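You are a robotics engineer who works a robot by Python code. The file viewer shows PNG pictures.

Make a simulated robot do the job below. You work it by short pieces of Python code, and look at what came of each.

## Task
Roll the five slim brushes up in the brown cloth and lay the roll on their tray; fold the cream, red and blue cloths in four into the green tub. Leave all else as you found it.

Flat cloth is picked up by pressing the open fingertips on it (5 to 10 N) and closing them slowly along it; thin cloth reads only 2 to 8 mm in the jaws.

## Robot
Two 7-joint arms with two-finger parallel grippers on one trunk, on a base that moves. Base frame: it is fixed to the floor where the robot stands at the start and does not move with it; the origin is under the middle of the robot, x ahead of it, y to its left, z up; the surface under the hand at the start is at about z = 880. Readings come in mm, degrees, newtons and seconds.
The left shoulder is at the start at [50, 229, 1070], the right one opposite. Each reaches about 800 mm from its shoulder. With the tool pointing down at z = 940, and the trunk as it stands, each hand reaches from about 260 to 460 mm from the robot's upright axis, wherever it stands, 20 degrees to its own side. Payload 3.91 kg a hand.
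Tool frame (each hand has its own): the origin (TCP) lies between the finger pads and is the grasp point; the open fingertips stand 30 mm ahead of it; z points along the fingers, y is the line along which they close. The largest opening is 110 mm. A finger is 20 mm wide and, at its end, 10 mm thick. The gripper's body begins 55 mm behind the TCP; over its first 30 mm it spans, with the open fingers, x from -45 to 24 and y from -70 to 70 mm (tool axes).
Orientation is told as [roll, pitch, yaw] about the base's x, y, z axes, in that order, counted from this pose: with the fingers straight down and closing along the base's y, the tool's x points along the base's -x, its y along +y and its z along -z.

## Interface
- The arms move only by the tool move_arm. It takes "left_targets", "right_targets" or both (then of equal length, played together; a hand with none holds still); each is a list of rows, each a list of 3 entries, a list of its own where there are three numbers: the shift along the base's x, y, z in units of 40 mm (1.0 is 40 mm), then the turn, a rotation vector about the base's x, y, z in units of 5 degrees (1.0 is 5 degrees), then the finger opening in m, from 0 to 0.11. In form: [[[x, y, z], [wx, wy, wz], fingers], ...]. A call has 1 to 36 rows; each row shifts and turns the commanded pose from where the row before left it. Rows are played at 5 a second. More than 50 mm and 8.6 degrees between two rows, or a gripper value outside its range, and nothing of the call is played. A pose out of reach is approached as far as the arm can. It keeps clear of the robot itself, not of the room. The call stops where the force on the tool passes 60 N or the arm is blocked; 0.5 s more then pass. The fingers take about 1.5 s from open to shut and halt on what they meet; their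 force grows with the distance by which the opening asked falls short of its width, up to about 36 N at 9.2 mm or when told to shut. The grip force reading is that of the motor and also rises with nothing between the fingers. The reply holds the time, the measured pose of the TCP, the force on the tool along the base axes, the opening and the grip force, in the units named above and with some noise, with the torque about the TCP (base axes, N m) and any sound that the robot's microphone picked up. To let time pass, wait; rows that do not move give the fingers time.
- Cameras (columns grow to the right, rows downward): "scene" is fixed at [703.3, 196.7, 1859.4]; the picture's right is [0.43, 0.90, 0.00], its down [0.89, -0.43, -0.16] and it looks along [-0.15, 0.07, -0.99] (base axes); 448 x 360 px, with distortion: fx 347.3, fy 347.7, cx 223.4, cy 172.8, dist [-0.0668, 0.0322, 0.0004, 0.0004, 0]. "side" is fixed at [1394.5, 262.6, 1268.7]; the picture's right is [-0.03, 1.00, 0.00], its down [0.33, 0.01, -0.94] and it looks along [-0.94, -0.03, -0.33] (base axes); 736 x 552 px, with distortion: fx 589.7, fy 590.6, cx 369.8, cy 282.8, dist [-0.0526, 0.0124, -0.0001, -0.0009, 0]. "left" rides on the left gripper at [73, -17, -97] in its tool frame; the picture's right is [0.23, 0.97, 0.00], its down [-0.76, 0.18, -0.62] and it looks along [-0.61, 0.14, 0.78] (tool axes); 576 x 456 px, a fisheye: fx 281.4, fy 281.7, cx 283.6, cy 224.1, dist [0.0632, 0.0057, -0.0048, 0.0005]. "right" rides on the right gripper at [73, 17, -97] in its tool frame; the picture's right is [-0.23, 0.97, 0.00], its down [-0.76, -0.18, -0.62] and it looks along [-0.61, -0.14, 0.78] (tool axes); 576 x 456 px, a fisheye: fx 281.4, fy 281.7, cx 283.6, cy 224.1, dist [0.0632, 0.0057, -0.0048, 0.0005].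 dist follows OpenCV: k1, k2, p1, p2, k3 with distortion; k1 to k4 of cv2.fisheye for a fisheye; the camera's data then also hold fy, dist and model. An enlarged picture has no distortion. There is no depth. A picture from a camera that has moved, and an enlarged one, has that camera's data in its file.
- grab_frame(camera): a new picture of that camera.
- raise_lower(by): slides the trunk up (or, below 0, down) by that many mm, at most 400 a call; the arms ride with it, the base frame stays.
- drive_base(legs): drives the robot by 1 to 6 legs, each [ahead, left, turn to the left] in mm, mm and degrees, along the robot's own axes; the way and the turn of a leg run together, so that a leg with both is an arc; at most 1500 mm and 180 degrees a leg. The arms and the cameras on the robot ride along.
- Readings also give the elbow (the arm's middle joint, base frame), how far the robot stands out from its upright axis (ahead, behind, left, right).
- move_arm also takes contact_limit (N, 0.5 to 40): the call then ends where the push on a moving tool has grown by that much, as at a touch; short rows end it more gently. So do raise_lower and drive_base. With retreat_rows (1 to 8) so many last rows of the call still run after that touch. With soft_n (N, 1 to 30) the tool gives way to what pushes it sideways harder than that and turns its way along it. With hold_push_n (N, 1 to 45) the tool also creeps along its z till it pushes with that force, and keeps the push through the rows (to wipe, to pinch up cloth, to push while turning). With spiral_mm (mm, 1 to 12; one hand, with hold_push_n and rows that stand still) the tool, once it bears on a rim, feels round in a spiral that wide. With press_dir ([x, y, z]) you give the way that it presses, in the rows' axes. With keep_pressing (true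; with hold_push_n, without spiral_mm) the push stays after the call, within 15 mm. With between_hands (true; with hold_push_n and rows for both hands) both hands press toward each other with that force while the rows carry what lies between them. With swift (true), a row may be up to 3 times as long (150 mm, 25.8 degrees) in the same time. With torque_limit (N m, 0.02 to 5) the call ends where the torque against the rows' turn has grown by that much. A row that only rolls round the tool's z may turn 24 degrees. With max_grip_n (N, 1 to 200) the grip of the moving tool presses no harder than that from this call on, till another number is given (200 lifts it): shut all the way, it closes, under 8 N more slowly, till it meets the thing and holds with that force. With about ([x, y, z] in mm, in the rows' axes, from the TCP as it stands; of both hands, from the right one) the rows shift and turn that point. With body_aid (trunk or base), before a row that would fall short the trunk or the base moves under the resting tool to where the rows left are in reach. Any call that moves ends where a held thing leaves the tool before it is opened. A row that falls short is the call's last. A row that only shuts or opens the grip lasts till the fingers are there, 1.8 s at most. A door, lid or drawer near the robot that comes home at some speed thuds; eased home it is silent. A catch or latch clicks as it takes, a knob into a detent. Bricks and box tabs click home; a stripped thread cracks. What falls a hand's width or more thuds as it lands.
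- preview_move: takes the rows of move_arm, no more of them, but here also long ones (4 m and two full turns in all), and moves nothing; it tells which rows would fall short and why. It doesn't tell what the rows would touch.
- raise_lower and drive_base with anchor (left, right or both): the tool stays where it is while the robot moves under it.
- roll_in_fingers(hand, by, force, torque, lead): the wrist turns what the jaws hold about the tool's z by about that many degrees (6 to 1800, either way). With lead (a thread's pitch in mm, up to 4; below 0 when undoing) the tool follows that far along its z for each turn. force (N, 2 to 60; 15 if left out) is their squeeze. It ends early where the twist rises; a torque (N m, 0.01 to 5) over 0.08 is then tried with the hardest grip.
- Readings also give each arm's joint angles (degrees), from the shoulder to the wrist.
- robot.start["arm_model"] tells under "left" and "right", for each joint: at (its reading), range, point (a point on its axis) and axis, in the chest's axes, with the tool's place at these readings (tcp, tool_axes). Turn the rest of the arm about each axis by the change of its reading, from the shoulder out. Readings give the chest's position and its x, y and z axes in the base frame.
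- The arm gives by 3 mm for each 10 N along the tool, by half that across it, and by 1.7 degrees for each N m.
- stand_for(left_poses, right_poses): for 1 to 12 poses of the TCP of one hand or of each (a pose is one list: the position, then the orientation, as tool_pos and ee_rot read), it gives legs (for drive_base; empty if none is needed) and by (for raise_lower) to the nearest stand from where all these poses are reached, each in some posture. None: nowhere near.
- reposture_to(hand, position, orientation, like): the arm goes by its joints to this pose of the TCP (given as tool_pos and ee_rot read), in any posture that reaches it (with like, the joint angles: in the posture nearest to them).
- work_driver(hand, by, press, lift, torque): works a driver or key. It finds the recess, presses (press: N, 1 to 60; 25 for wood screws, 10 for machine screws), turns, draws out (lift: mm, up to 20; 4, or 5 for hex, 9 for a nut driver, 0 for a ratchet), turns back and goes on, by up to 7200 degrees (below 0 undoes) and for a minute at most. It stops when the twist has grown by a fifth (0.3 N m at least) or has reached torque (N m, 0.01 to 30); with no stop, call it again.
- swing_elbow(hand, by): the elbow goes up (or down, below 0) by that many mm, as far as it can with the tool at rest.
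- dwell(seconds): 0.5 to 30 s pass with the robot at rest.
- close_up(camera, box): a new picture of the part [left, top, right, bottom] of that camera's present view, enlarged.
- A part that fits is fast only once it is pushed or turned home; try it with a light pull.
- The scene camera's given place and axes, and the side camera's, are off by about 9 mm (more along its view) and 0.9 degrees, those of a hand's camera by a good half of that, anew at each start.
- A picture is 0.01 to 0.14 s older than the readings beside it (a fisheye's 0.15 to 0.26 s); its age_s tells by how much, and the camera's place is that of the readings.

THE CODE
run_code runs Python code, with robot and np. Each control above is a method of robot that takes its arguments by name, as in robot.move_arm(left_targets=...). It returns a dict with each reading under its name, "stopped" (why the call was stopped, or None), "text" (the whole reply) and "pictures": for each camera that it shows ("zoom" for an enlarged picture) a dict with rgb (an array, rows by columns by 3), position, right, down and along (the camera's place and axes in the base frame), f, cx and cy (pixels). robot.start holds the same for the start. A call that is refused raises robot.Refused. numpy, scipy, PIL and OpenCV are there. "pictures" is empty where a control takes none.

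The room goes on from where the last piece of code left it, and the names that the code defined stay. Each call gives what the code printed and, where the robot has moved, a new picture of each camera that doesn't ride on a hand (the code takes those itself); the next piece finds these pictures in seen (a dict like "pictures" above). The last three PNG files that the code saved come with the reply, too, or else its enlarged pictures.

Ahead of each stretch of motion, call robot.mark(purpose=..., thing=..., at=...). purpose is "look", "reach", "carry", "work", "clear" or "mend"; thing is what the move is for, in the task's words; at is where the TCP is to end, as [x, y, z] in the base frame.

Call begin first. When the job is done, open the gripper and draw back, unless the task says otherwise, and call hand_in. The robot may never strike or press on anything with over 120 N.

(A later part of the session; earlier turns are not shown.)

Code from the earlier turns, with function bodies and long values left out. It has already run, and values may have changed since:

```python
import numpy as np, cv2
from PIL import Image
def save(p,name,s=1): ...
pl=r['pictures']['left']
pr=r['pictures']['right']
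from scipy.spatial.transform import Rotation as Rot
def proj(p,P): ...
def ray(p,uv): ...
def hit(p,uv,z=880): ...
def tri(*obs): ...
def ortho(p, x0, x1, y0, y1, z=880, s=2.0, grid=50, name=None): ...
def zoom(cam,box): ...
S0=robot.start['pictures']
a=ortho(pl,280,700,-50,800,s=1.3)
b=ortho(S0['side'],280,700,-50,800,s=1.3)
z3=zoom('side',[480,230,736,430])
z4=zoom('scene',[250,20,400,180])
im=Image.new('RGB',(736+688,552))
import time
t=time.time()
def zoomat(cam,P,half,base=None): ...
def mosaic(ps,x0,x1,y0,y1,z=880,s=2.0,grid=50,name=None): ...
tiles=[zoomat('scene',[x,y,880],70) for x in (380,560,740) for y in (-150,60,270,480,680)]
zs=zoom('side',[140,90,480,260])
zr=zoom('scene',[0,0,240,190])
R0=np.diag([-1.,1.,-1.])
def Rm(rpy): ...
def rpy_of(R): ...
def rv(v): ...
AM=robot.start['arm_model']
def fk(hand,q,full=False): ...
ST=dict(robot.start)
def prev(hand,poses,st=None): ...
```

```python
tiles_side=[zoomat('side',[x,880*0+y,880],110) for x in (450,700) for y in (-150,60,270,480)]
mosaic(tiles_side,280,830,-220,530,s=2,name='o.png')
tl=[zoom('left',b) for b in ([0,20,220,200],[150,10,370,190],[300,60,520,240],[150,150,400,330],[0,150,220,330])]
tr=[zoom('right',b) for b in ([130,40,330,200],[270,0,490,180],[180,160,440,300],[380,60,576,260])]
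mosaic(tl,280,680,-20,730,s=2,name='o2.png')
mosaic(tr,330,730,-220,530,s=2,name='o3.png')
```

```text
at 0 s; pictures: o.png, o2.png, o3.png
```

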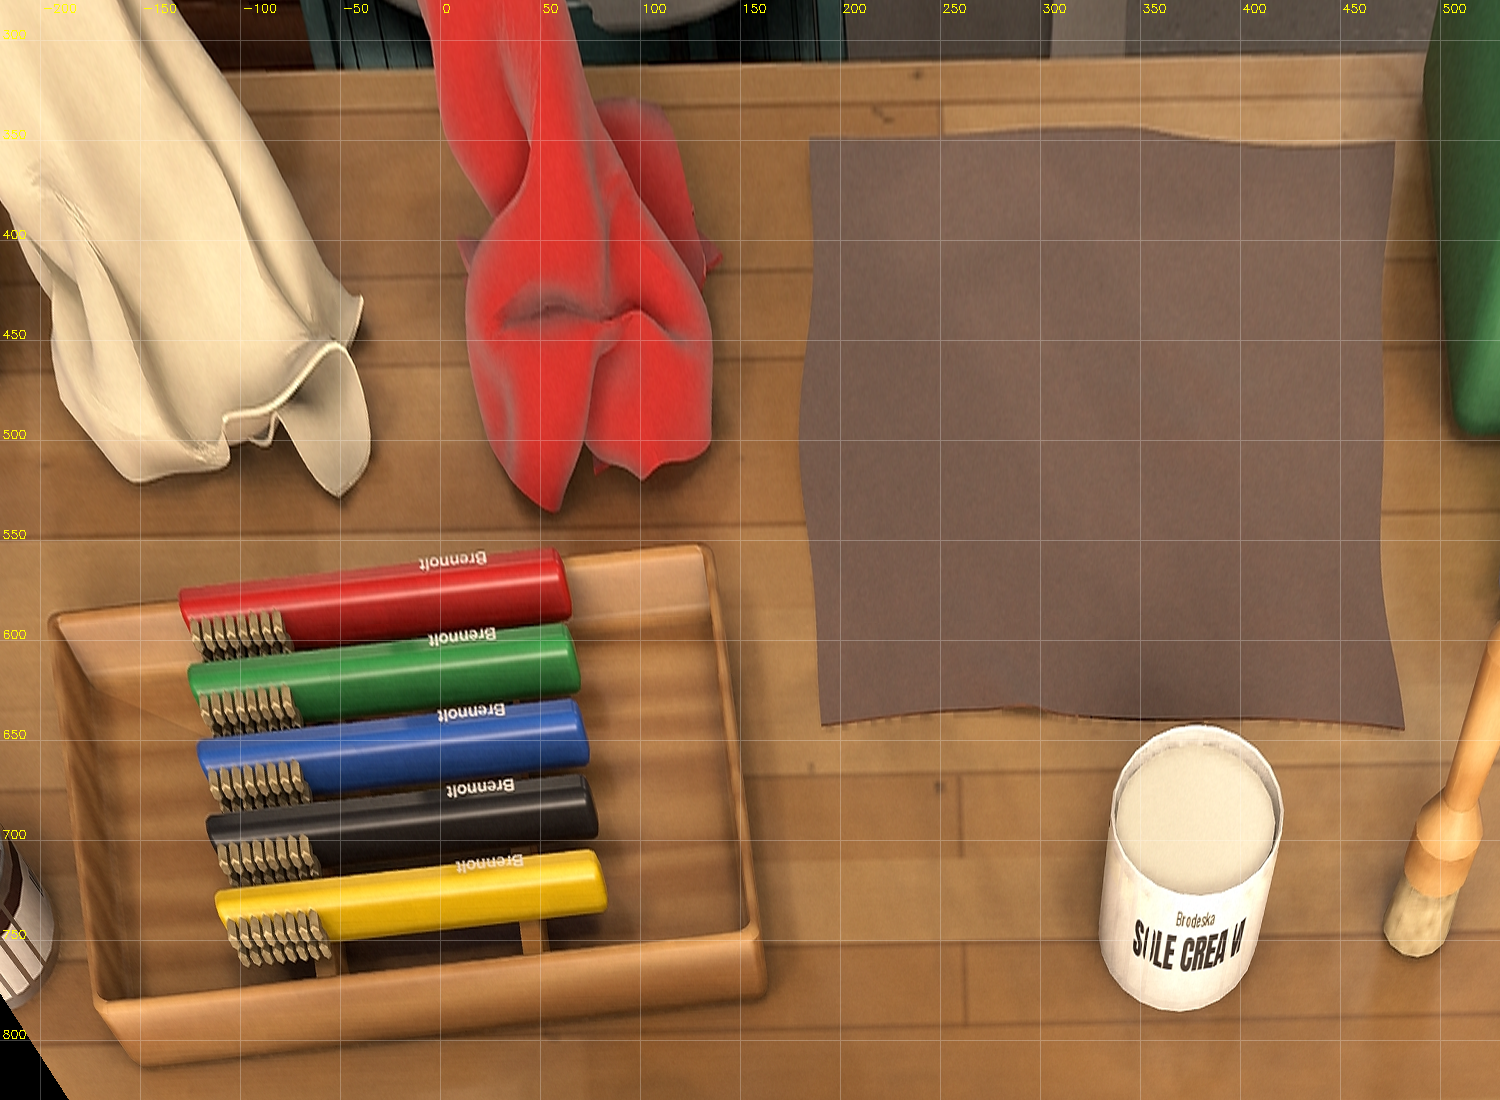

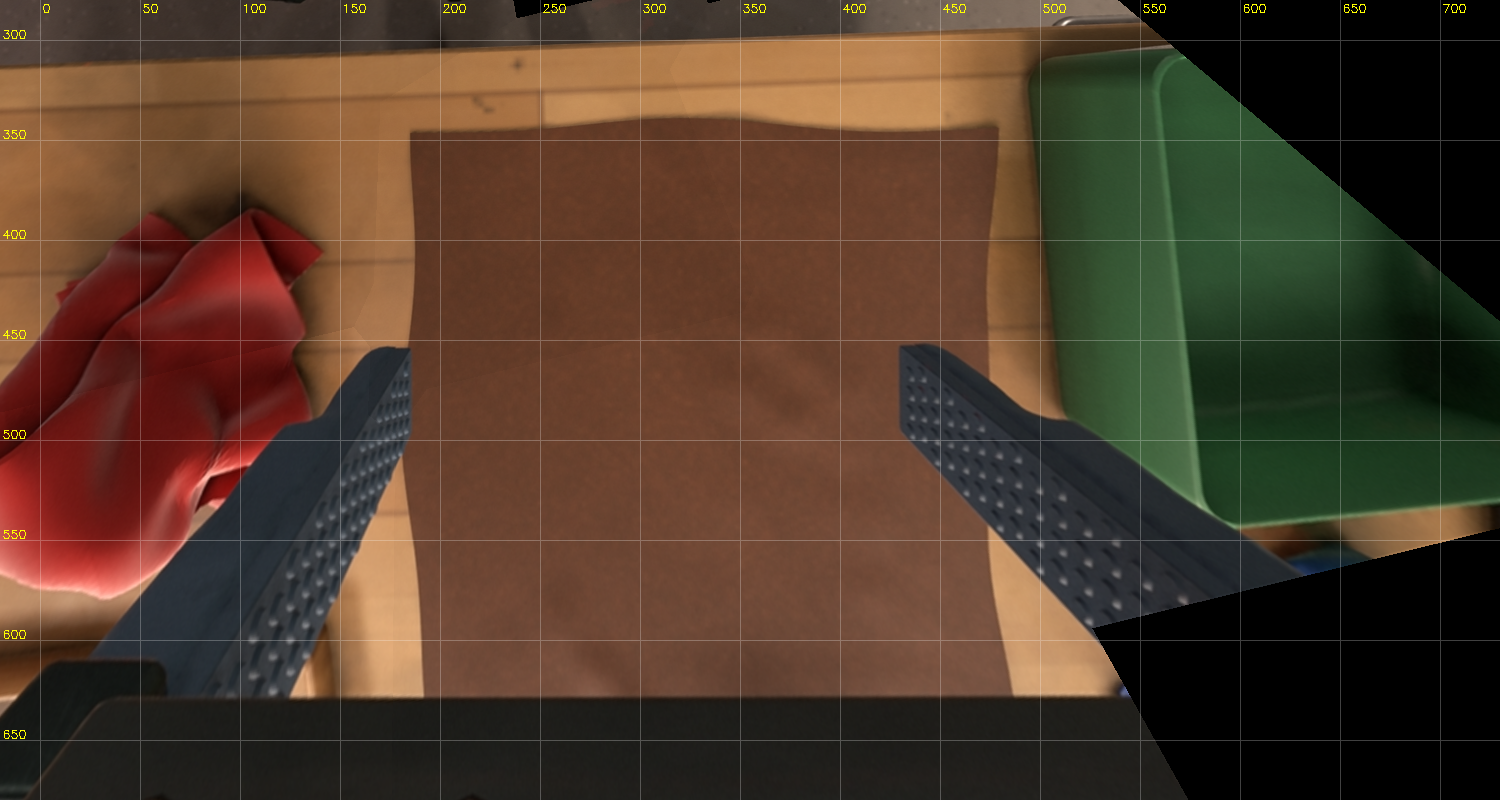

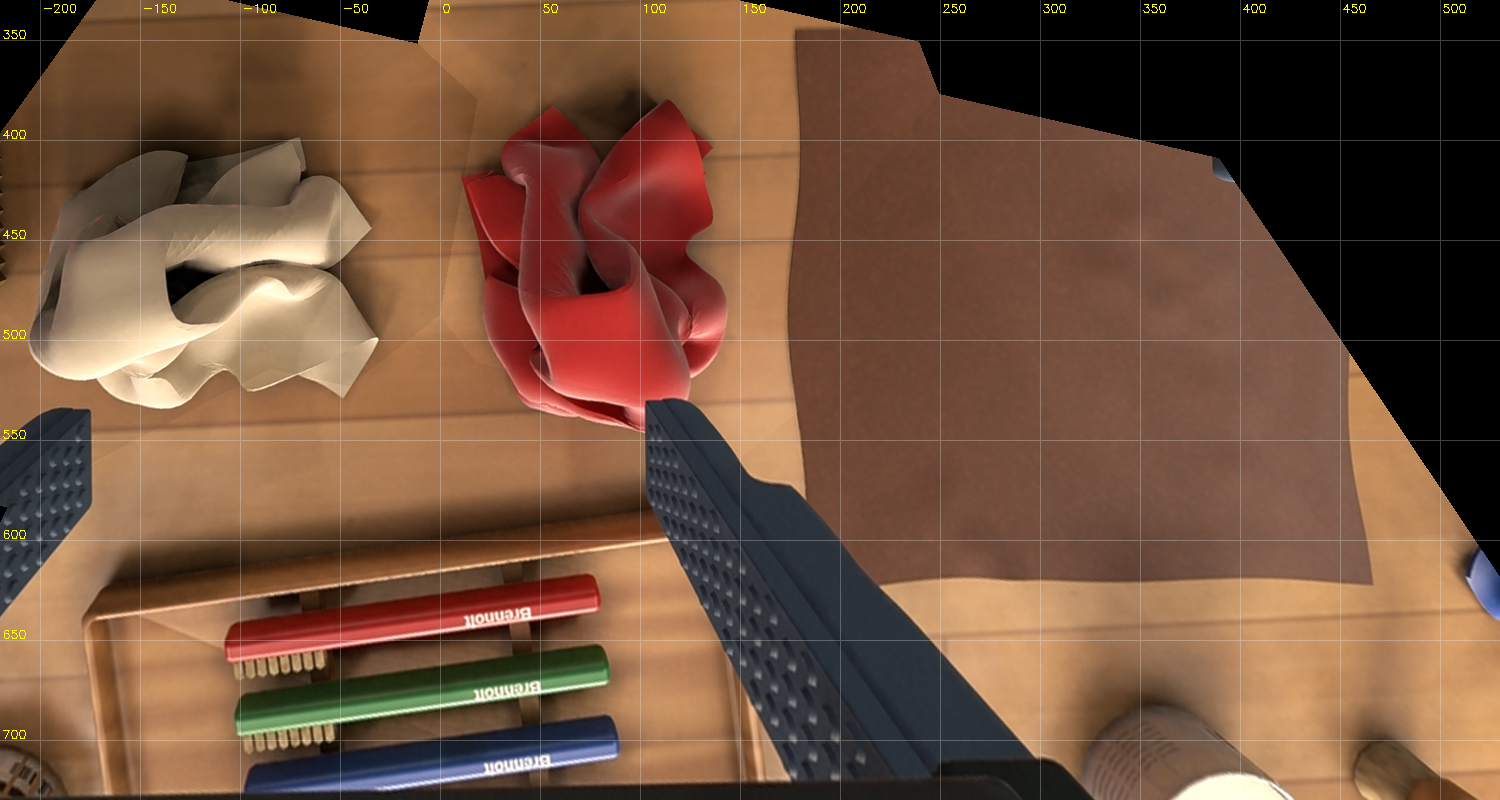

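```python
from scipy.optimize import least_squares
cams={'scene':S0['scene'],'side':S0['side'],'left':pl,'right':pr}
org={'scene':(280,-220),'side':(280,-220),'left':(280,-20),'right':(330,-220)}
OB={
'NR':dict(scene=(821,120),side=(810,137),left=(410,131),right=(795,30)),
'NL':dict(scene=(1421,116),side=(1394,142),left=(998,126)),
'FR':dict(scene=(834,715),side=(821,726)),
'FL':dict(scene=(1434,713),side=(1405,730),right=(1373,585)),
'rA':dict(scene=(731,243),side=(724,257),left=(323,251),right=(713,146)),
'rB':dict(scene=(560,194),left=(152,212),right=(555,107)),
'rC':dict(scene=(469,269),side=(457,238),left=(57,292),right=(462,176)),
'cA':dict(scene=(374,317),side=(362,296),right=(371,228)),
'cB':dict(scene=(343,498),side=(340,497),right=(343,398)),
'knot':dict(scene=(955,775),side=(940,787)),
'knot0':dict(side=(917,74),left=(517,64)),
'pj1':dict(scene=(976,765),side=(958,776)),
'pj2':dict(scene=(978,848),side=(961,858)),
'redB':dict(scene=(515,675),side=(481,558),right=(527,614)),
'redt':dict(scene=(455,683),side=(420,565),right=(465,622)),
'grB':dict(scene=(524,748),side=(491,633),right=(536,687)),
'grt':dict(scene=(463,756),side=(429,641),right=(474,695)),
'blB':dict(scene=(533,821),side=(500,709),right=(545,761)),
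'bkB':dict(scene=(542,894),side=(509,785)),
'yB':dict(scene=(551,968),side=(518,861)),
'yt':dict(scene=(490,976),side=(456,867)),
}
def app(c,px): return np.array([org[c][0]+px[1]/2,org[c][1]+px[0]/2,880.])
def dirof(c,px):
    d=app(c,px)-cams[c]['position']; return d/np.linalg.norm(d)
ontable={'knot':0,'knot0':0,'pj1':0,'pj2':0,'NR':1.5,'NL':1.5,'FR':1.5,'FL':1.5}
TP={h:(np.array(ST[h+'_tool_pos']),Rm(ST[h+'_ee_rot'])) for h in ('left','right')}
# finger obs: (cam,dir,hand,local)
FO=[('left',dirof('left',(410,348)),'left',(9,-55,30)),('left',dirof('left',(900,345)),'left',(9,55,30)),('left',dirof('left',(900,430)),'left',(-9,55,30)),
('right',dirof('right',(646,400)),'right',(9,55,30)),('right',dirof('right',(646,470)),'right',(-9,55,30)),('right',dirof('right',(91,409)),'right',(9,-55,30)),('right',dirof('right',(91,503)),'right',(-9,-55,30)),
('scene',dirof('scene',(912,116)),'left',(-9,-60,30)),('scene',dirof('scene',(1207,115)),'left',(-9,60,30)),('scene',dirof('scene',(453,210)),'right',(-9,60,30)),
('side',ray(zs,(973/2,751/2)),'left',(-9,-60,30)),('side',ray(zs,(1276/2,754/2)),'left',(-9,60,30)),('side',ray(zs,(180/2,641/2)),'right',(-9,-60,30)),('side',ray(zs,(497/2,644/2)),'right',(-9,60,30))]
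names=list(OB); cn=list(cams)
X0=[]
for n in names:
    A=np.zeros((3,3)); b=np.zeros(3)
    for c,px in OB[n].items():
        d=dirof(c,px); M=np.eye(3)-np.outer(d,d); A+=M; b+=M@cams[c]['position']
    X0.append(np.linalg.solve(A,b))
def unpack(v):
    C={c:(v[6*i:6*i+3],v[6*i+3:6*i+6]) for i,c in enumerate(cn)}
    H={'left':v[24:27],'right':v[27:30]}; zt=v[30]; X=v[31:].reshape(-1,3); return C,H,zt,X
def res(v):
    C,H,zt,X=unpack(v); r=[]
    def e(c,d,P,w):
        o=cams[c]['position']+C[c][0]+(H[c] if c in H else 0); d=rv(C[c][1])@d
        return np.cross(P-o,d)/w
    for n,P in zip(names,X):
        for c,px in OB[n].items(): r+=list(e(c,dirof(c,px),P,0.7))
        if n in ontable: r.append((P[2]-zt-ontable[n])/(0.3 if ontable[n]==0 else 1))
    for c,d,h,l in FO: r+=list(e(c,d,TP[h][0]+H[h]+TP[h][1]@np.array(l),0.7 if c in H else 1.2))
    for c in cn:
        k=0.55 if c in H else 1
        r+=list(C[c][0]/(6*k))+list(C[c][1]/(0.55*k))
    for h in H: r+=list(H[h]/2.2)
    r.append((zt-880)/3)
    return np.array(r)
v0=np.concatenate([np.zeros(30),[880],np.ravel(X0)])
sol=least_squares(res,v0); C,H,zt,X=unpack(sol.x)
np.set_printoptions(precision=1,suppress=True,linewidth=160)
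print(sol.cost,len(sol.fun),np.abs(sol.fun).max())
for c in C: print(c,C[c][0],np.round(C[c][1]*10,1)/10*10,'(0.1deg)')
print(H,zt)
for n,P in zip(names,X): print(n,P)
```

```text
42.56561792803657 255 3.3982679178615784
scene [ -5.6  -0.9 -17.7] [-3.8 -3.6  1. ] (0.1deg)
side [-0.8  2.4  4.8] [ 2.3 -2.   3.6] (0.1deg)
left [ 4.1 -0.5  1.1] [-3.1  1.5 -3.9] (0.1deg)
right [ 0.6 -4.5  4.1] [ 6.7 -1.1 -3.5] (0.1deg)
{'left': array([-0.9, -0.4, -0.8]), 'right': array([1.8, 0.1, 2.9])} 879.2445216708975
NR [347.9 182.3 880.3]
NL [346.6 475.4 880.8]
FR [639.4 189.4 880. ]
FL [638.2 483.3 880.2]
rA [407.6 138.9 880.3]
rB [386.3  56.5 886.4]
rC [422.6  11.4 888.4]
cA [446.5 -35.4 887. ]
cB [533.6 -50.8 882.1]
knot [668.5 249.2 879.2]
knot0 [314.1 235.8 879.3]
pj1 [663.5 258.8 879.3]
pj2 [704.3 260.2 879.3]
redB [622.5  37.9 910.2]
redt [626.1   9.3 909.9]
grB [656.9  42.2 910. ]
grt [660.6  13.3 909.7]
blB [691.7  46.4 909.9]
bkB [726.5  50.7 909.8]
yB [761.7  55.1 909.9]
yt [765.5  26.4 910.3]
at 0 s; pictures: none, as the robot has not moved
```

```python
CAL={}
for c in ('scene','side'): CAL[c]=(C[c][0].copy(),rv(C[c][1]))
for c in ('left','right'):
    R=TP[c][1]; CAL[c]=(R.T@C[c][0],R.T@rv(C[c][1])@R)
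HOFF={h:H[h].copy() for h in H}
def cor(p,cam,st=None):
    q=dict(p)
    if cam in('scene','side'):
        dt,dR=CAL[cam]
    else:
        st=st or ST; R=Rm(st[cam+'_ee_rot']); dt=R@CAL[cam][0]; dR=R@CAL[cam][1]@R.T
    q['position']=np.array(p['position'])+dt
    for k in('right','down','along'): q[k]=dR@np.array(p[k])
    return q
ZT=879.3
tc=[cor(t,'scene') for t in tiles]
mosaic(tc,570,830,-200,180,z=908,s=4,grid=20,name='o.png')
print(hit(cor(zs,'side'),(10/2,1030/2),ZT),hit(cor(zs,'side'),(1460/2,1037/2),ZT))
LIM={h:np.array(AM[h]['range']) for h in AM}
def ik(hand,P,R,q0,chest,w=0.02,it=200):
    q=np.array(q0,float); lo,hi=LIM[hand].T; P=np.array(P,float)-chest
    for i in range(it):
        p,T,pts,ax=fk(hand,q,True)
        e=np.concatenate([(P-p)/300,Rot.from_matrix(R@T.T).as_rotvec()])
        J=np.vstack([np.cross(ax,p-pts).T/300,ax.T])
        Jp=J.T@np.linalg.inv(J@J.T+1e-4*np.eye(6))
        u=(q-(lo+hi)/2)/((hi-lo)/2)
        g=-w*u**5*6
        dq=Jp@e+(np.eye(7)-Jp@J)@g
        dq*=min(1,0.2/np.abs(dq).max())
        q=np.clip(q+np.degrees(dq),lo,hi)
    p,T,pts,ax=fk(hand,q,True)
    return q,np.linalg.norm(P-p),np.degrees(np.linalg.norm(Rot.from_matrix(R@T.T).as_rotvec())),pts[3]+chest
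def tiltR(yaw,pitch): return rv([0,pitch,0])@Rm([0,0,yaw])   # pitch>0: body toward +x, fingers point to the robot
qL=AM['left']['at']; qR=AM['right']['at']
qRm=[-21.7,131.6,-36.9,107.5,-128.6,-85.7,-37.7]
print(fk('right',qRm)[0],rpy_of(fk('right',qRm)[1]))
print(LIM['right'].T)
for sg in ([1,1,1,1,1,1,1],[1,1,-1,1,-1,1,-1],[1,1,1,1,-1,1,-1],[1,1,-1,1,1,1,-1],[1,1,1,1,1,1,-1],[1,1,-1,1,1,1,1],[1,1,1,1,-1,1,1],[1,1,-1,1,-1,1,1]):
    p,T=fk('right',np.array(qL)*sg); print(sg,p,rpy_of(T))
```

```text
[ 325.4 -221.7  879.3] [304.4 440.  879.3]
[ 362.7 -357.3  -82.3] [ 87.7  22.2 -23.8]
[[ -66.  -23. -147.    2. -164. -115. -172.]
 [ 170.  147.  147.  144.  164.  115.  172.]]
[1, 1, 1, 1, 1, 1, 1] [ 393.7 -283.    -4.6] [ 0.1 -0.4 -0.3]
[1, 1, -1, 1, -1, 1, -1] [ 362.6 -357.4  -82.5] [ 87.6  22.3 -23.8]
[1, 1, 1, 1, -1, 1, -1] [ 293.8 -125.9  225.6] [104.4 -31.8  24.3]
[1, 1, -1, 1, 1, 1, -1] [ 131.9 -514.5 -181.2] [38.1 44.8 41.6]
[1, 1, 1, 1, 1, 1, -1] [ 393.6 -283.    -4.6] [-0.4 -0.2 75. ]
[1, 1, -1, 1, 1, 1, 1] [ 132.  -514.5 -181.3] [-45.7  37.  -66. ]
[1, 1, 1, 1, -1, 1, 1] [ 293.9 -125.9  225.6] [106.4  41.5  43.1]
[1, 1, -1, 1, -1, 1, 1] [ 362.6 -357.4  -82.5] [-73.9  82.1 173. ]
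at 0 s; pictures: o.png
```

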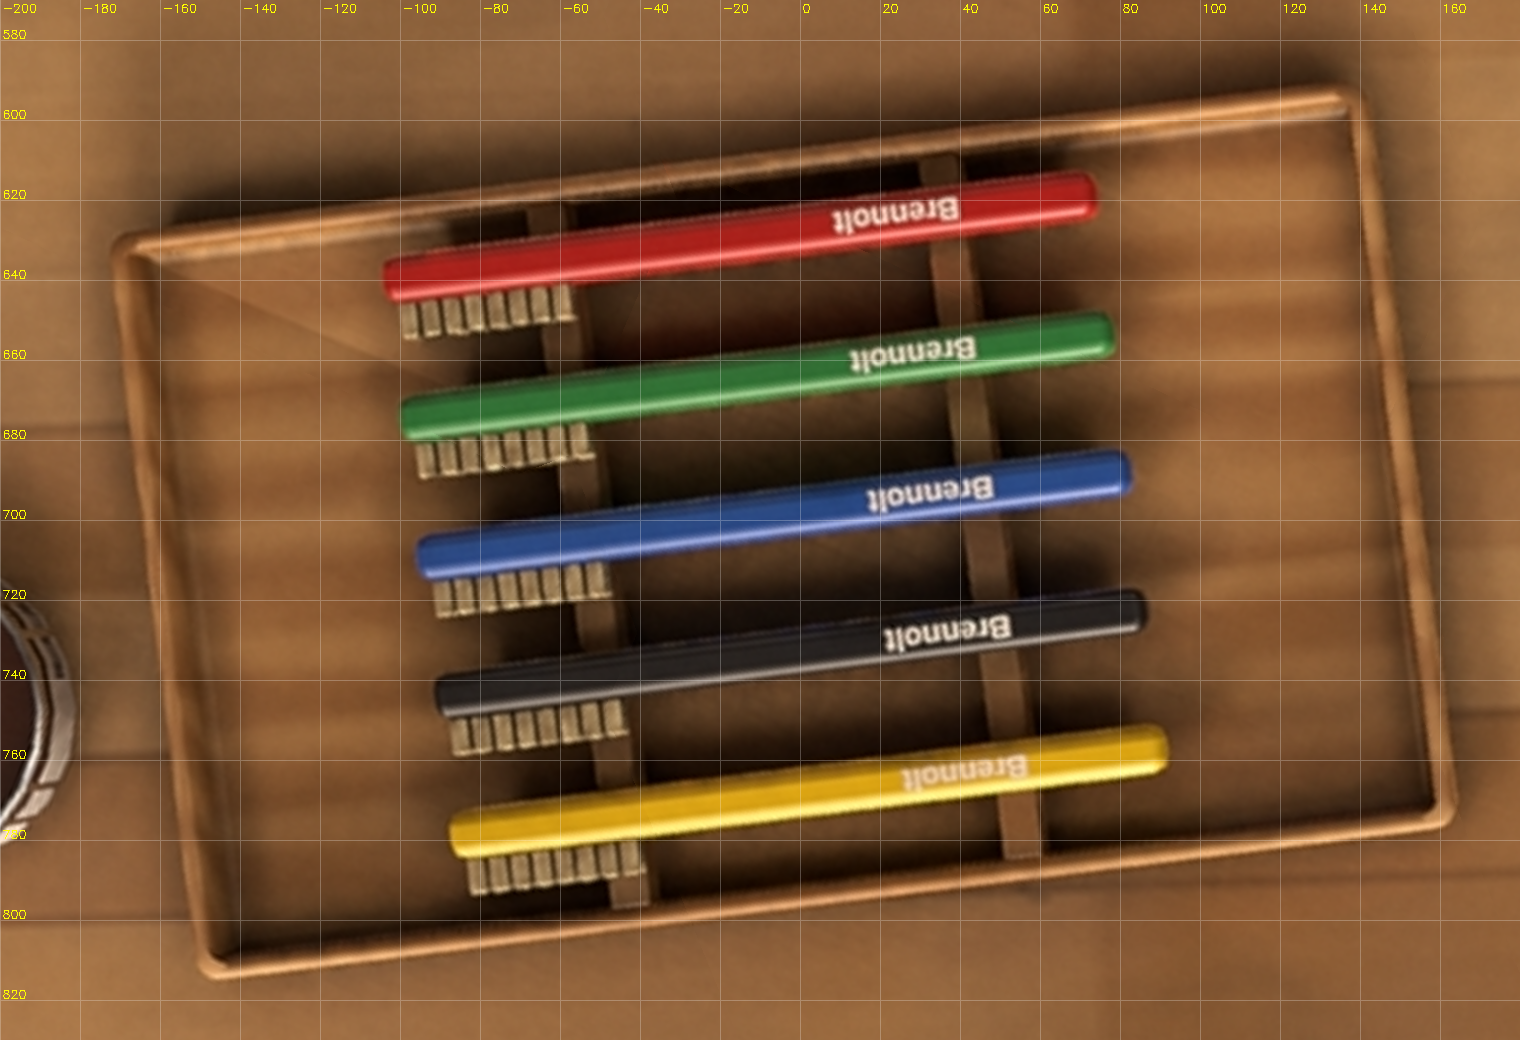

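```python
def cray(c,px):
    d=CAL[c][1]@dirof(c,px); return cams[c]['position']+CAL[c][0],d
def tri2(a,b):
    A=np.zeros((3,3)); bb=np.zeros(3)
    for o,d in (a,b):
        M=np.eye(3)-np.outer(d,d); A+=M; bb+=M@o
    return np.linalg.solve(A,bb)
print('rim',tri2(cray('scene',(773,993)),cray('side',(754,930))),tri2(cray('scene',(724,618)),cray('side',(706,548))),tri2(cray('scene',(84,694)),cray('side',(55,617))))
print('rail',tri2(cray('scene',(553,1000)),cray('side',(529,930))))
BR={'red':(629.2,-14.8),'green':(663.9,-10.7),'blue':(698.6,-6.5),'black':(733.2,-2.5),'yellow':(767.9,2.2)}
def tcp_from_tip(tip,R,d=30): return np.array(tip,float)-R[:,2]*d
def study(hand,seq,q0,chest):
    q=q0
    for nm,tip,R in seq:
        q,ep,er,el=ik(hand,tcp_from_tip(tip,R),R,q,np.array(chest,float))
        print('  %-10s'%nm,np.round(q).astype(int),'err %.1f %.1f'%(ep,er),'elbow',np.round(el).astype(int))
for chest in ([70,260,1070],[70,260,1170]):
    print(chest)
    seq=[('red',(629,-15,901),tiltR(97,0)),('blue',(699,-6,901),tiltR(97,-15)),('yellow',(768,2,901),tiltR(97,-25)),('place',(470,330,890),tiltR(90,0)),('pinch',(360,245,880),tiltR(90,0)),
     ('roll-50',(500,300,890),tiltR(90,-50)),('roll0',(500,300,890),tiltR(90,0)),('roll+45',(480,300,890),tiltR(90,45))]
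    print(' R mirrored'); study('right',seq,qL,chest)
    print(' R asis, yaw-90'); study('right',[(n,t,R@rv([0,0,180])) for n,t,R in seq],qR,chest)
    seq=[('pinch',(360,415,880),tiltR(-90,0)),('roll-50',(500,370,890),tiltR(-90,-50)),('roll0',(500,370,890),tiltR(-90,0)),('roll+45',(480,370,890),tiltR(-90,45))]
    print(' L'); study('left',seq,qL,chest)
```

```text
rim [774.2 161.  899.1] [593.8 137.2 899.4] [ 630.7 -171.7  899.3]
rail [777.7  54.8 900.4]
[70, 260, 1070]
 R mirrored
  red        [-62 145  50  73 119 -76 -70] err 0.0 0.0 elbow [ 359 -132 1183]
  blue       [-65 147  52  69 112 -63 -68] err 7.2 0.9 elbow [ 368 -125 1173]
  yellow     [-66 147  52  58 110 -54 -70] err 71.9 7.6 elbow [ 370 -125 1168]
  place      [-66 147  73 100 110 -72  -2] err 176.4 27.4 elbow [ 369 -122 1175]
  pinch      [-63 147  72 126 107 -68  12] err 69.2 16.1 elbow [ 363 -122 1189]
  roll-50    [-66 147  68 129  52 -93  44] err 200.1 32.6 elbow [ 370 -122 1173]
  roll0      [-66 147  71  97 111 -73  -9] err 158.1 24.0 elbow [ 370 -122 1174]
  roll+45    [-66 147  65  70 151 -95 -35] err 223.9 32.1 elbow [ 370 -123 1172]
 R asis, yaw-90
  red        [ 102   41 -100   73  -81   90  -65] err 0.0 0.0 elbow [ 364 -156 1116]
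  blue       [ 97  38 -94  69 -93  80 -65] err 0.0 0.0 elbow [ 375 -144 1099]
  yellow     [ 94  31 -91  56 -99  70 -70] err 0.0 0.0 elbow [ 396 -110 1087]
  place      [ 105    3 -100   89  -75   82   -6] err 0.0 0.0 elbow [ 421   36 1148]
  pinch      [108  18 -99 124 -78  78  13] err 0.0 0.0 elbow [ 407  -46 1159]
  roll-50    [ 114   -1 -114  119 -124   84   38] err 0.0 0.0 elbow [ 406   55 1188]
  roll0      [ 104    7 -100   88  -75   83  -12] err 0.0 0.0 elbow [ 421   12 1144]
  roll+45    [  94   -7 -106   43  -41  111  -37] err 0.0 0.0 elbow [ 425   89 1084]
 L
  pinch      [-46 139  51 139 108 -63  -8] err 0.0 0.0 elbow [ 304  679 1232]
  roll-50    [-63 147  55 140  41 -80  33] err 21.0 4.5 elbow [ 364  644 1183]
  roll0      [-60 147  61 106 112 -71 -24] err 19.1 3.9 elbow [ 359  643 1196]
  roll+45    [ -66  147   57   73  146 -102  -47] err 107.9 17.3 elbow [ 370  644 1169]
[70, 260, 1170]
 R mirrored
  red        [-66 147  42  74 120 -62 -70] err 33.2 3.6 elbow [ 370 -127 1265]
  blue       [-66 147  42  70 114 -49 -67] err 63.4 6.7 elbow [ 370 -127 1265]
  yellow     [-66 147  42  61 112 -40 -67] err 131.0 13.0 elbow [ 370 -127 1265]
  place      [-66 147  64 103 101 -60   3] err 210.8 30.8 elbow [ 370 -123 1272]
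  pinch      [-66 147  61 127  90 -58  20] err 112.1 21.4 elbow [ 370 -123 1271]
  roll-50    [-66 147  56 131  38 -97  58] err 270.2 42.2 elbow [ 370 -124 1269]
  roll0      [-66 147  62  99 103 -61  -5] err 192.6 27.5 elbow [ 370 -123 1271]
  roll+45    [-66 147  58  72 149 -85 -41] err 262.5 36.0 elbow [ 370 -124 1270]
 R asis, yaw-90
  red        [ 88  41 -96  73 -90  83 -65] err 0.0 0.0 elbow [ 367 -157 1159]
  blue       [  85   38  -92   69 -100   71  -64] err 0.0 0.0 elbow [ 376 -143 1146]
  yellow     [  83   30  -91   55 -104   61  -68] err 0.0 0.0 elbow [ 397 -106 1137]
  place      [  90    2 -101   89  -89   79   -4] err 0.0 0.0 elbow [ 431   38 1168]
  pinch      [  91   17 -105  122  -97   77   16] err 0.0 0.0 elbow [ 422  -41 1168]
  roll-50    [  98   -4 -123  113 -140   86   42] err 0.0 0.0 elbow [ 427   70 1200]
  roll0      [  90    7 -101   87  -89   79  -10] err 0.0 0.0 elbow [ 430   13 1167]
  roll+45    [  81  -10 -103   34  -54  108  -43] err 0.0 0.0 elbow [ 416  107 1116]
 L
  pinch      [-61 146  42 137  85 -53   4] err 0.0 0.0 elbow [ 358  653 1283]
  roll-50    [-66 147  42 136  23 -82  46] err 104.9 15.5 elbow [ 370  646 1265]
  roll0      [-66 147  52 106 103 -58 -20] err 48.0 8.0 elbow [ 370  645 1268]
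  roll+45    [-66 147  50  73 145 -90 -53] err 157.8 23.2 elbow [ 370  645 1267]
at 0 s; pictures: none, as the robot has not moved
```

```python
zk=zoom('scene',[60,50,180,146]); zkc=cor(zk,'scene')
im=(np.clip((zk['rgb']/255.)**0.55*1.15,0,1)*255).astype(np.uint8)
Image.fromarray(im).resize((1344,1074),Image.LANCZOS).save('z1.png')
zz=zoom('left',[430,40,576,160]); im=(np.clip((zz['rgb']/255.)**0.7,0,1)*255).astype(np.uint8); Image.fromarray(im).save('z2.png')
zz=zoom('left',[100,0,480,120]); im=(np.clip((zz['rgb']/255.)**0.7,0,1)*255).astype(np.uint8); Image.fromarray(im).resize((1152,912)).save('z3.png')
zrc=cor(zr,'scene')
def sym(p,a,b):
    o=p['position']; d1=ray(p,a); d2=ray(p,b); M=np.diag([1,-1,1.])
    return tri2((o,d1),(M@o,M@d2))
print(sym(zrc,(635/2.5,335/2.5),(330/2.5,475/2.5)))
print(sym(zrc,(667/2.5,307/2.5),(268/2.5,485/2.5)),sym(zrc,(573/2.5,365/2.5),(383/2.5,452/2.5)))
```

```text
[  6.7 139.2 595.3]
[ 20.3 174.3 642.1] [ 25.4  84.4 626.9]
at 0 s; pictures: z1.png, z2.png, z3.png
```

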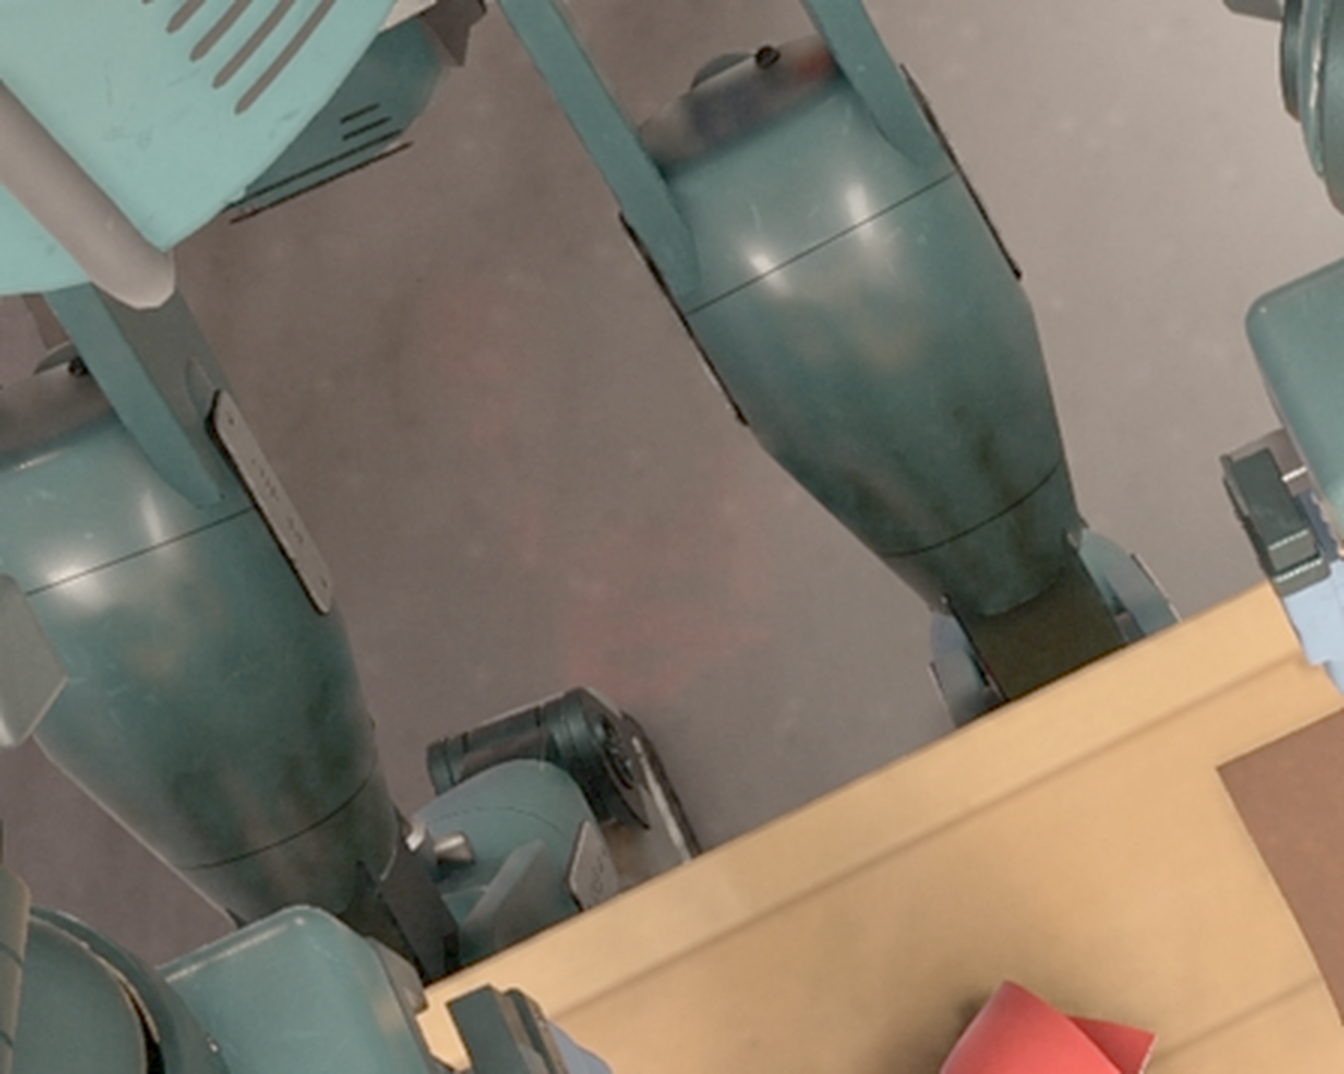

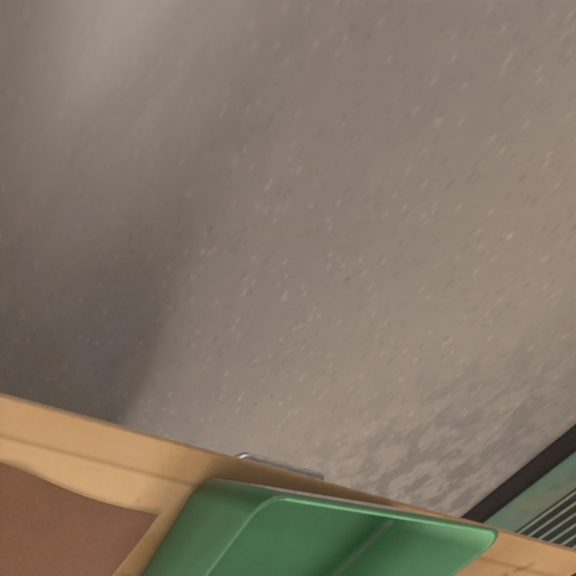

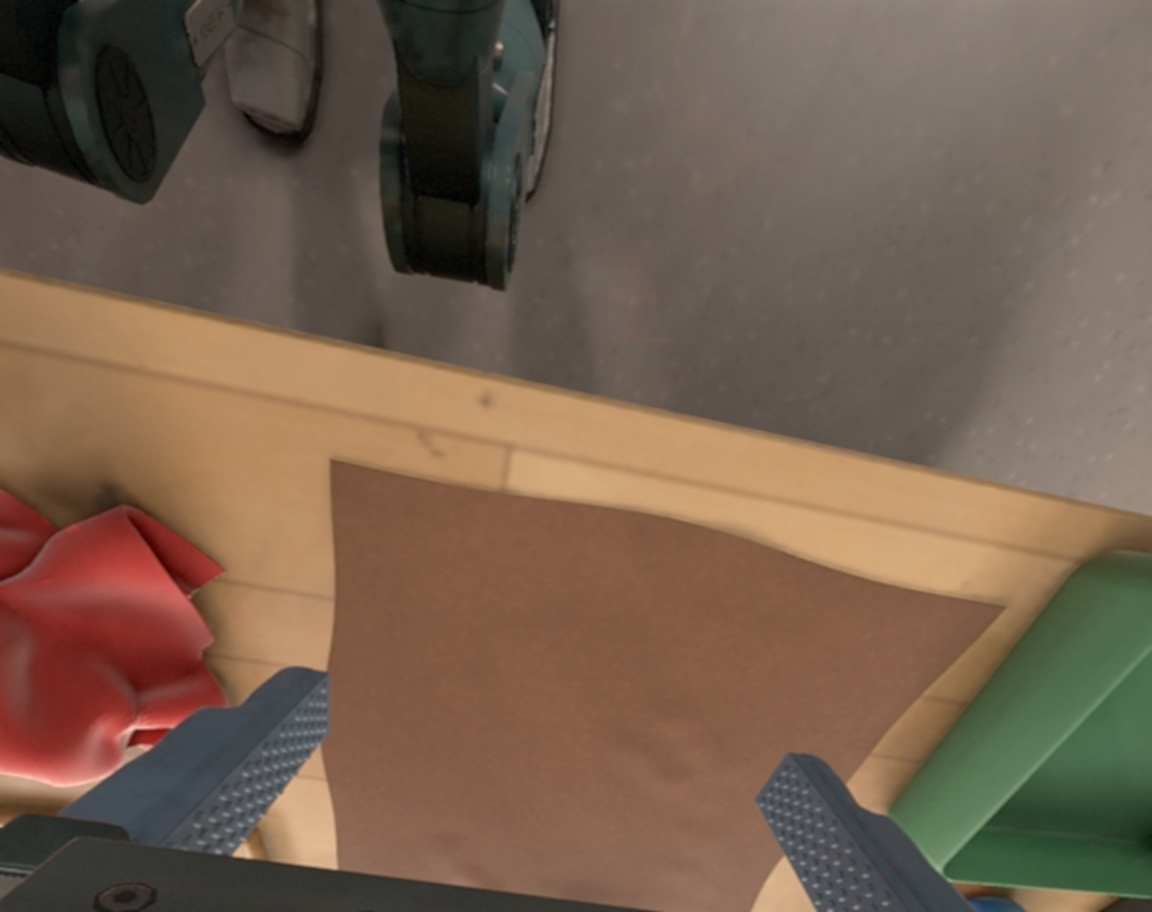

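```python
zzc=cor(zz,'left')
for uv in [(450/2,280/2),(400/2,272/2),(503/2,290/2),(145/2,203/2),(290/2,135/2)]:
    d=ray(zzc,uv); o=zzc['position']
    print([np.round(o+d*(y-o[1])/d[1]) for y in (130,-90,-130)])
# working postures
chest=np.array([0,0,1069.5])
qW=[110,40,-100,100,100,-85,60]
for h,P,R in (('left',[394,283,1065],Rm([0,0,0])),('left',[400,230,1065],Rm([0,0,-45])),('right',[446,-200,1080],Rm([0,0,60]))):
    for q0 in ([110,40,-100,100,100,-85,60],[110,40,-100,100,-80,85,-120]):
        q,ep,er,el=ik(h,P,R,q0,chest); print(h,np.round(q),ep.round(1),np.round(el))
        qs=AM[h]['at']
        print('   ',[tuple(np.round(fk(h,np.array(qs)*(1-a)+q*a)[0]+chest).astype(int).tolist()) for a in np.linspace(0,1,7)])
```

```text
[array([160., 130., 348.]), array([-107.,  -90., -983.]), array([ -156.,  -130., -1225.])]
[array([204., 130., 545.]), array([   8.,  -90., -464.]), array([ -28., -130., -648.])]
[array([ 68., 130., -76.]), array([ -351.,   -90., -2101.]), array([ -427.,  -130., -2469.])]
[array([273., 130., 880.]), array([189., -90., 417.]), array([ 174., -130.,  333.])]
[array([219., 130., 754.]), array([ 48., -90.,  86.]), array([  17., -130.,  -36.])]
left [ 125.   60.  -99.  107.  114. -106.   49.] 0.0 [ 192.  488. 1166.]
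    [(394, 283, 1065), (361, 382, 1081), (336, 423, 1056), (343, 408, 1023), (366, 359, 1014), (386, 307, 1030), (394, 283, 1065)]
left [ 125.   60.  -99.  107.  -66.  106. -131.] 0.0 [ 193.  488. 1166.]
    [(394, 283, 1065), (486, 416, 1146), (501, 476, 1234), (481, 409, 1268), (435, 270, 1224), (390, 202, 1112), (394, 283, 1065)]
left [ 124.   52.  -98.  107.  116. -102.   11.] 0.0 [ 222.  461. 1183.]
    [(394, 283, 1065), (363, 380, 1078), (343, 414, 1049), (356, 386, 1018), (381, 322, 1014), (396, 260, 1033), (400, 230, 1065)]
left [ 118.   52.  -90.  107.  -67.  106. -167.] 0.0 [ 232.  462. 1165.]
    [(394, 283, 1065), (489, 413, 1142), (508, 468, 1229), (489, 394, 1267), (436, 246, 1228), (386, 165, 1117), (400, 230, 1065)]
right [ 123.   42.  -99.   94.  116. -102.   -7.] 0.0 [ 255. -422. 1200.]
    [(446, -16, 1113), (427, 84, 1165), (468, 109, 1273), (562, 44, 1323), (624, -59, 1259), (580, -143, 1141), (446, -200, 1080)]
right [ 108.   42.  -78.   94.  -74.  113. -172.] 0.0 [ 281. -420. 1149.]
    [(446, -16, 1113), (448, -44, 1109), (449, -72, 1104), (450, -102, 1099), (450, -134, 1093), (449, -166, 1086), (446, -200, 1080)]
at 0 s; pictures: none, as the robot has not moved
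```

```python
from scipy.interpolate import PchipInterpolator
def upd(r):
    global ST
    for k,v in r.items():
        if k not in('pictures','text'): ST[k]=v
    return r
def tip(h,st=None):
    st=st or ST; R=Rm(st[h+'_ee_rot']); return np.array(st[h+'_tool_pos'])+30*R[:,2]
def Rof(h): return Rm(ST[h+'_ee_rot'])
def show(r=None,hands=('left','right')):
    if r is not None: print('t',r.get('time_s'),'stopped:',r.get('stopped'),{k:r[k] for k in r if 'sound' in k or 'short' in k})
    for h in hands:
        print(' ',h,'tip',tip(h),'rot',ST[h+'_ee_rot'],'F',ST[h+'_contact_force'],'gap',ST[h+'_finger_gap'],'grip',ST[h+'_grasp_force'],'q',np.round(ST[h+'_joint angles']).astype(int))
robot.mark(purpose='reach',thing='the five slim brushes',at=[516,244,1213])
r=upd(robot.raise_lower(by=100)); show(r)
r=upd(robot.drive_base(legs=[[70,260,0]])); print(r['text'])
```

```text
t 1.8 stopped: None {}
  left tip [ 394.  283. 1134.] rot [-0.1, -0.3, 0.3] F [-0.7, 0.0, 0.2] gap 110.0 grip 0.1 q [-22 132  37 108 128 -86  38]
  right tip [ 446.3  -16.5 1182.2] rot [-0.4, 0.4, 0.3] F [0.5, 0.0, -0.2] gap 110.0 grip 0.1 q [ 128   11 -101   75  -54   98 -118]
time_s: 8.1
left_tool_pos: [441.1, 468.8, 1164.8]
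left_ee_rot: [-0.1, -0.4, 0.5]
left_contact_force: [-0.6, 0.1, 0.3]
left_moment: [-0.01, -0.09, 0.0]
left_finger_gap: 110.0
left_grasp_force: 0.0
left_joint angles: [-21.7, 131.5, 36.9, 107.6, 128.6, -85.6, 37.7]
left_elbow: [191.0, 638.0, 1362.9]
right_tool_pos: [494.3, 169.6, 1213.0]
right_ee_rot: [-0.4, 0.3, 0.4]
right_contact_force: [0.3, 0.1, 0.0]
right_moment: [-0.02, 0.04, 0.0]
right_finger_gap: 110.0
right_grasp_force: 0.0
right_joint angles: [127.5, 11.3, -100.8, 75.2, -53.7, 97.5, -117.7]
right_elbow: [344.9, -85.1, 1353.9]
trunk travel left (down, up): [-390.0, 113.0]
robot x, y, heading: [50.4, 183.4, -0.0]
stands out: [490.0, 300.0, 530.0, 340.0]
chest position: [48.4, 184.8, 1170.0]
chest axes: [[1.0, 0.0026, 0.0], [-0.0026, 1.0, 0.0], [0.0, 0.0, 1.0]]
stops so far: 1
stopped in leg 1: the robot was blocked (the scanner: something stands in the base's way); the commanded pose is now the measured one
at 8 s; pictures: scene, side
```

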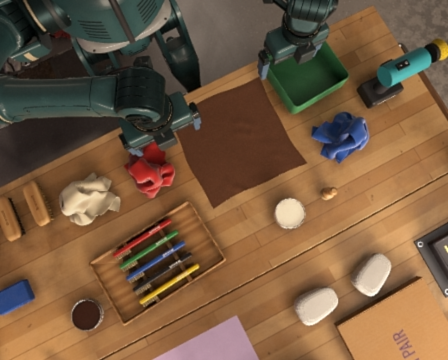

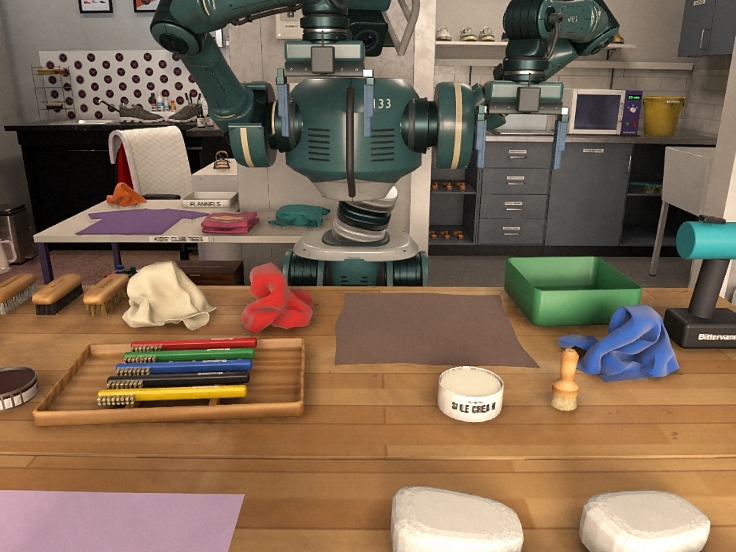

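```python
def gam(p,g=0.7): return (np.clip((p['rgb']/255.)**g,0,1)*255).astype(np.uint8)
a=zoom('left',[60,0,520,140]); b=zoom('right',[60,0,520,140])
Image.fromarray(np.hstack([gam(a),gam(b)])).resize((1728,684)).save('z1.png')
for chest in ([48,185,1170],[42,280,1170]):
    print(chest)
    seq=[('red',(629,-15,901),tiltR(97,0)),('green',(664,-10,901),tiltR(97,0)),('blue',(699,-6,901),tiltR(97,-12)),('black',(733,-2,901),tiltR(97,-22)),('yellow',(768,2,901),tiltR(97,-30)),('place',(470,330,890),tiltR(90,0)),('pinch',(360,245,880),tiltR(90,0)),
     ('roll-50',(490,300,890),tiltR(90,-50)),('roll0',(490,300,890),tiltR(90,0)),('roll+40',(460,300,890),tiltR(90,40))]
    print(' R'); study('right',seq,[110,40,-100,100,100,-85,0],chest)
    seq=[('pinch',(360,415,880),tiltR(-90,0)),('roll-50',(490,360,890),tiltR(-90,-50)),('roll0',(490,360,890),tiltR(-90,0)),('roll+40',(460,360,890),tiltR(-90,40)),('blue',(650,560,885),tiltR(0,0))]
    print(' L'); study('left',seq,[110,40,-100,100,100,-85,0],chest)
```

```text
[48, 185, 1170]
 R
  red        [ 84  29 -89  66  86 -86 -60] err 0.0 0.0 elbow [ 377 -178 1143]
  green      [ 84  21 -86  50  85 -87 -68] err 0.0 0.0 elbow [ 392 -138 1138]
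  blue       [ 80  23 -81  55  74 -79 -65] err 0.0 0.0 elbow [ 388 -147 1125]
  black      [ 77  22 -76  56  63 -72 -63] err 0.0 0.0 elbow [ 386 -144 1108]
  yellow     [ 74  19 -71  51  54 -65 -64] err 0.0 0.0 elbow [ 387 -128 1093]
  place      [ 84 -12 -94  67  85 -85 -11] err 0.0 0.0 elbow [ 395   40 1136]
  pinch      [  87    4 -100  107   84  -81   13] err 0.0 0.0 elbow [ 408  -48 1149]
  roll-50    [  72   -6 -101   97   23  -98   16] err 0.0 0.0 elbow [ 388   10 1072]
  roll0      [ 84  -7 -94  69  86 -85 -13] err 0.0 0.0 elbow [ 401   14 1138]
  roll+40    [  76  -23  -79   19   98 -111  -43] err 17.3 1.8 elbow [ 368   95 1105]
 L
  pinch      [ 74  66 -89 135  76 -85 -20] err 0.0 0.0 elbow [ 238  688 1130]
  roll-50    [ 42  53 -72 135   6 -83 -12] err 0.0 0.0 elbow [ 238  649 1022]
  roll0      [ 84  44 -94 106  84 -84 -28] err 0.0 0.0 elbow [ 334  615 1144]
  roll+40    [  84   28 -102   72  117 -104  -47] err 0.0 0.0 elbow [ 378  545 1139]
  blue       [ 80  38 -82  47  83 -86   9] err 0.0 0.0 elbow [ 352  588 1128]
[42, 280, 1170]
 R
  red        [ 83  37 -87  62  86 -86 -72] err 0.0 0.0 elbow [ 349 -122 1141]
  green      [ 83  29 -84  46  84 -87 -80] err 0.0 0.0 elbow [ 372  -79 1137]
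  blue       [ 79  31 -78  52  75 -78 -77] err 0.0 0.0 elbow [ 365  -90 1123]
  black      [ 76  30 -72  52  66 -70 -75] err 0.0 0.0 elbow [ 363  -88 1107]
  yellow     [ 73  27 -67  48  58 -63 -77] err 0.0 0.0 elbow [ 367  -72 1094]
  place      [ 86   6 -96  86  87 -83  -9] err 0.0 0.0 elbow [ 402   40 1147]
  pinch      [  87   23 -101  120   81  -81    9] err 0.0 0.0 elbow [ 385  -51 1150]
  roll-50    [  74   11 -103  114   21  -97   17] err 0.0 0.0 elbow [ 386   10 1080]
  roll0      [ 86  10 -96  86  87 -83 -14] err 0.0 0.0 elbow [ 400   16 1146]
  roll+40    [  79   -3  -93   46  115 -107  -38] err 0.0 0.0 elbow [ 395   88 1110]
 L
  pinch      [ 83  44 -98 130  78 -84  -3] err 0.0 0.0 elbow [ 326  711 1138]
  roll-50    [ 54  33 -85 127   7 -95  -3] err 0.0 0.0 elbow [ 313  660 1013]
  roll0      [ 86  28 -96  98  85 -83 -19] err 0.0 0.0 elbow [ 375  635 1148]
  roll+40    [  82   14  -98   62  118 -104  -41] err 0.0 0.0 elbow [ 394  567 1125]
  blue       [ 81  31 -85  53  84 -86  22] err 0.0 0.0 elbow [ 365  652 1129]
at 8 s; pictures: z1.png
```

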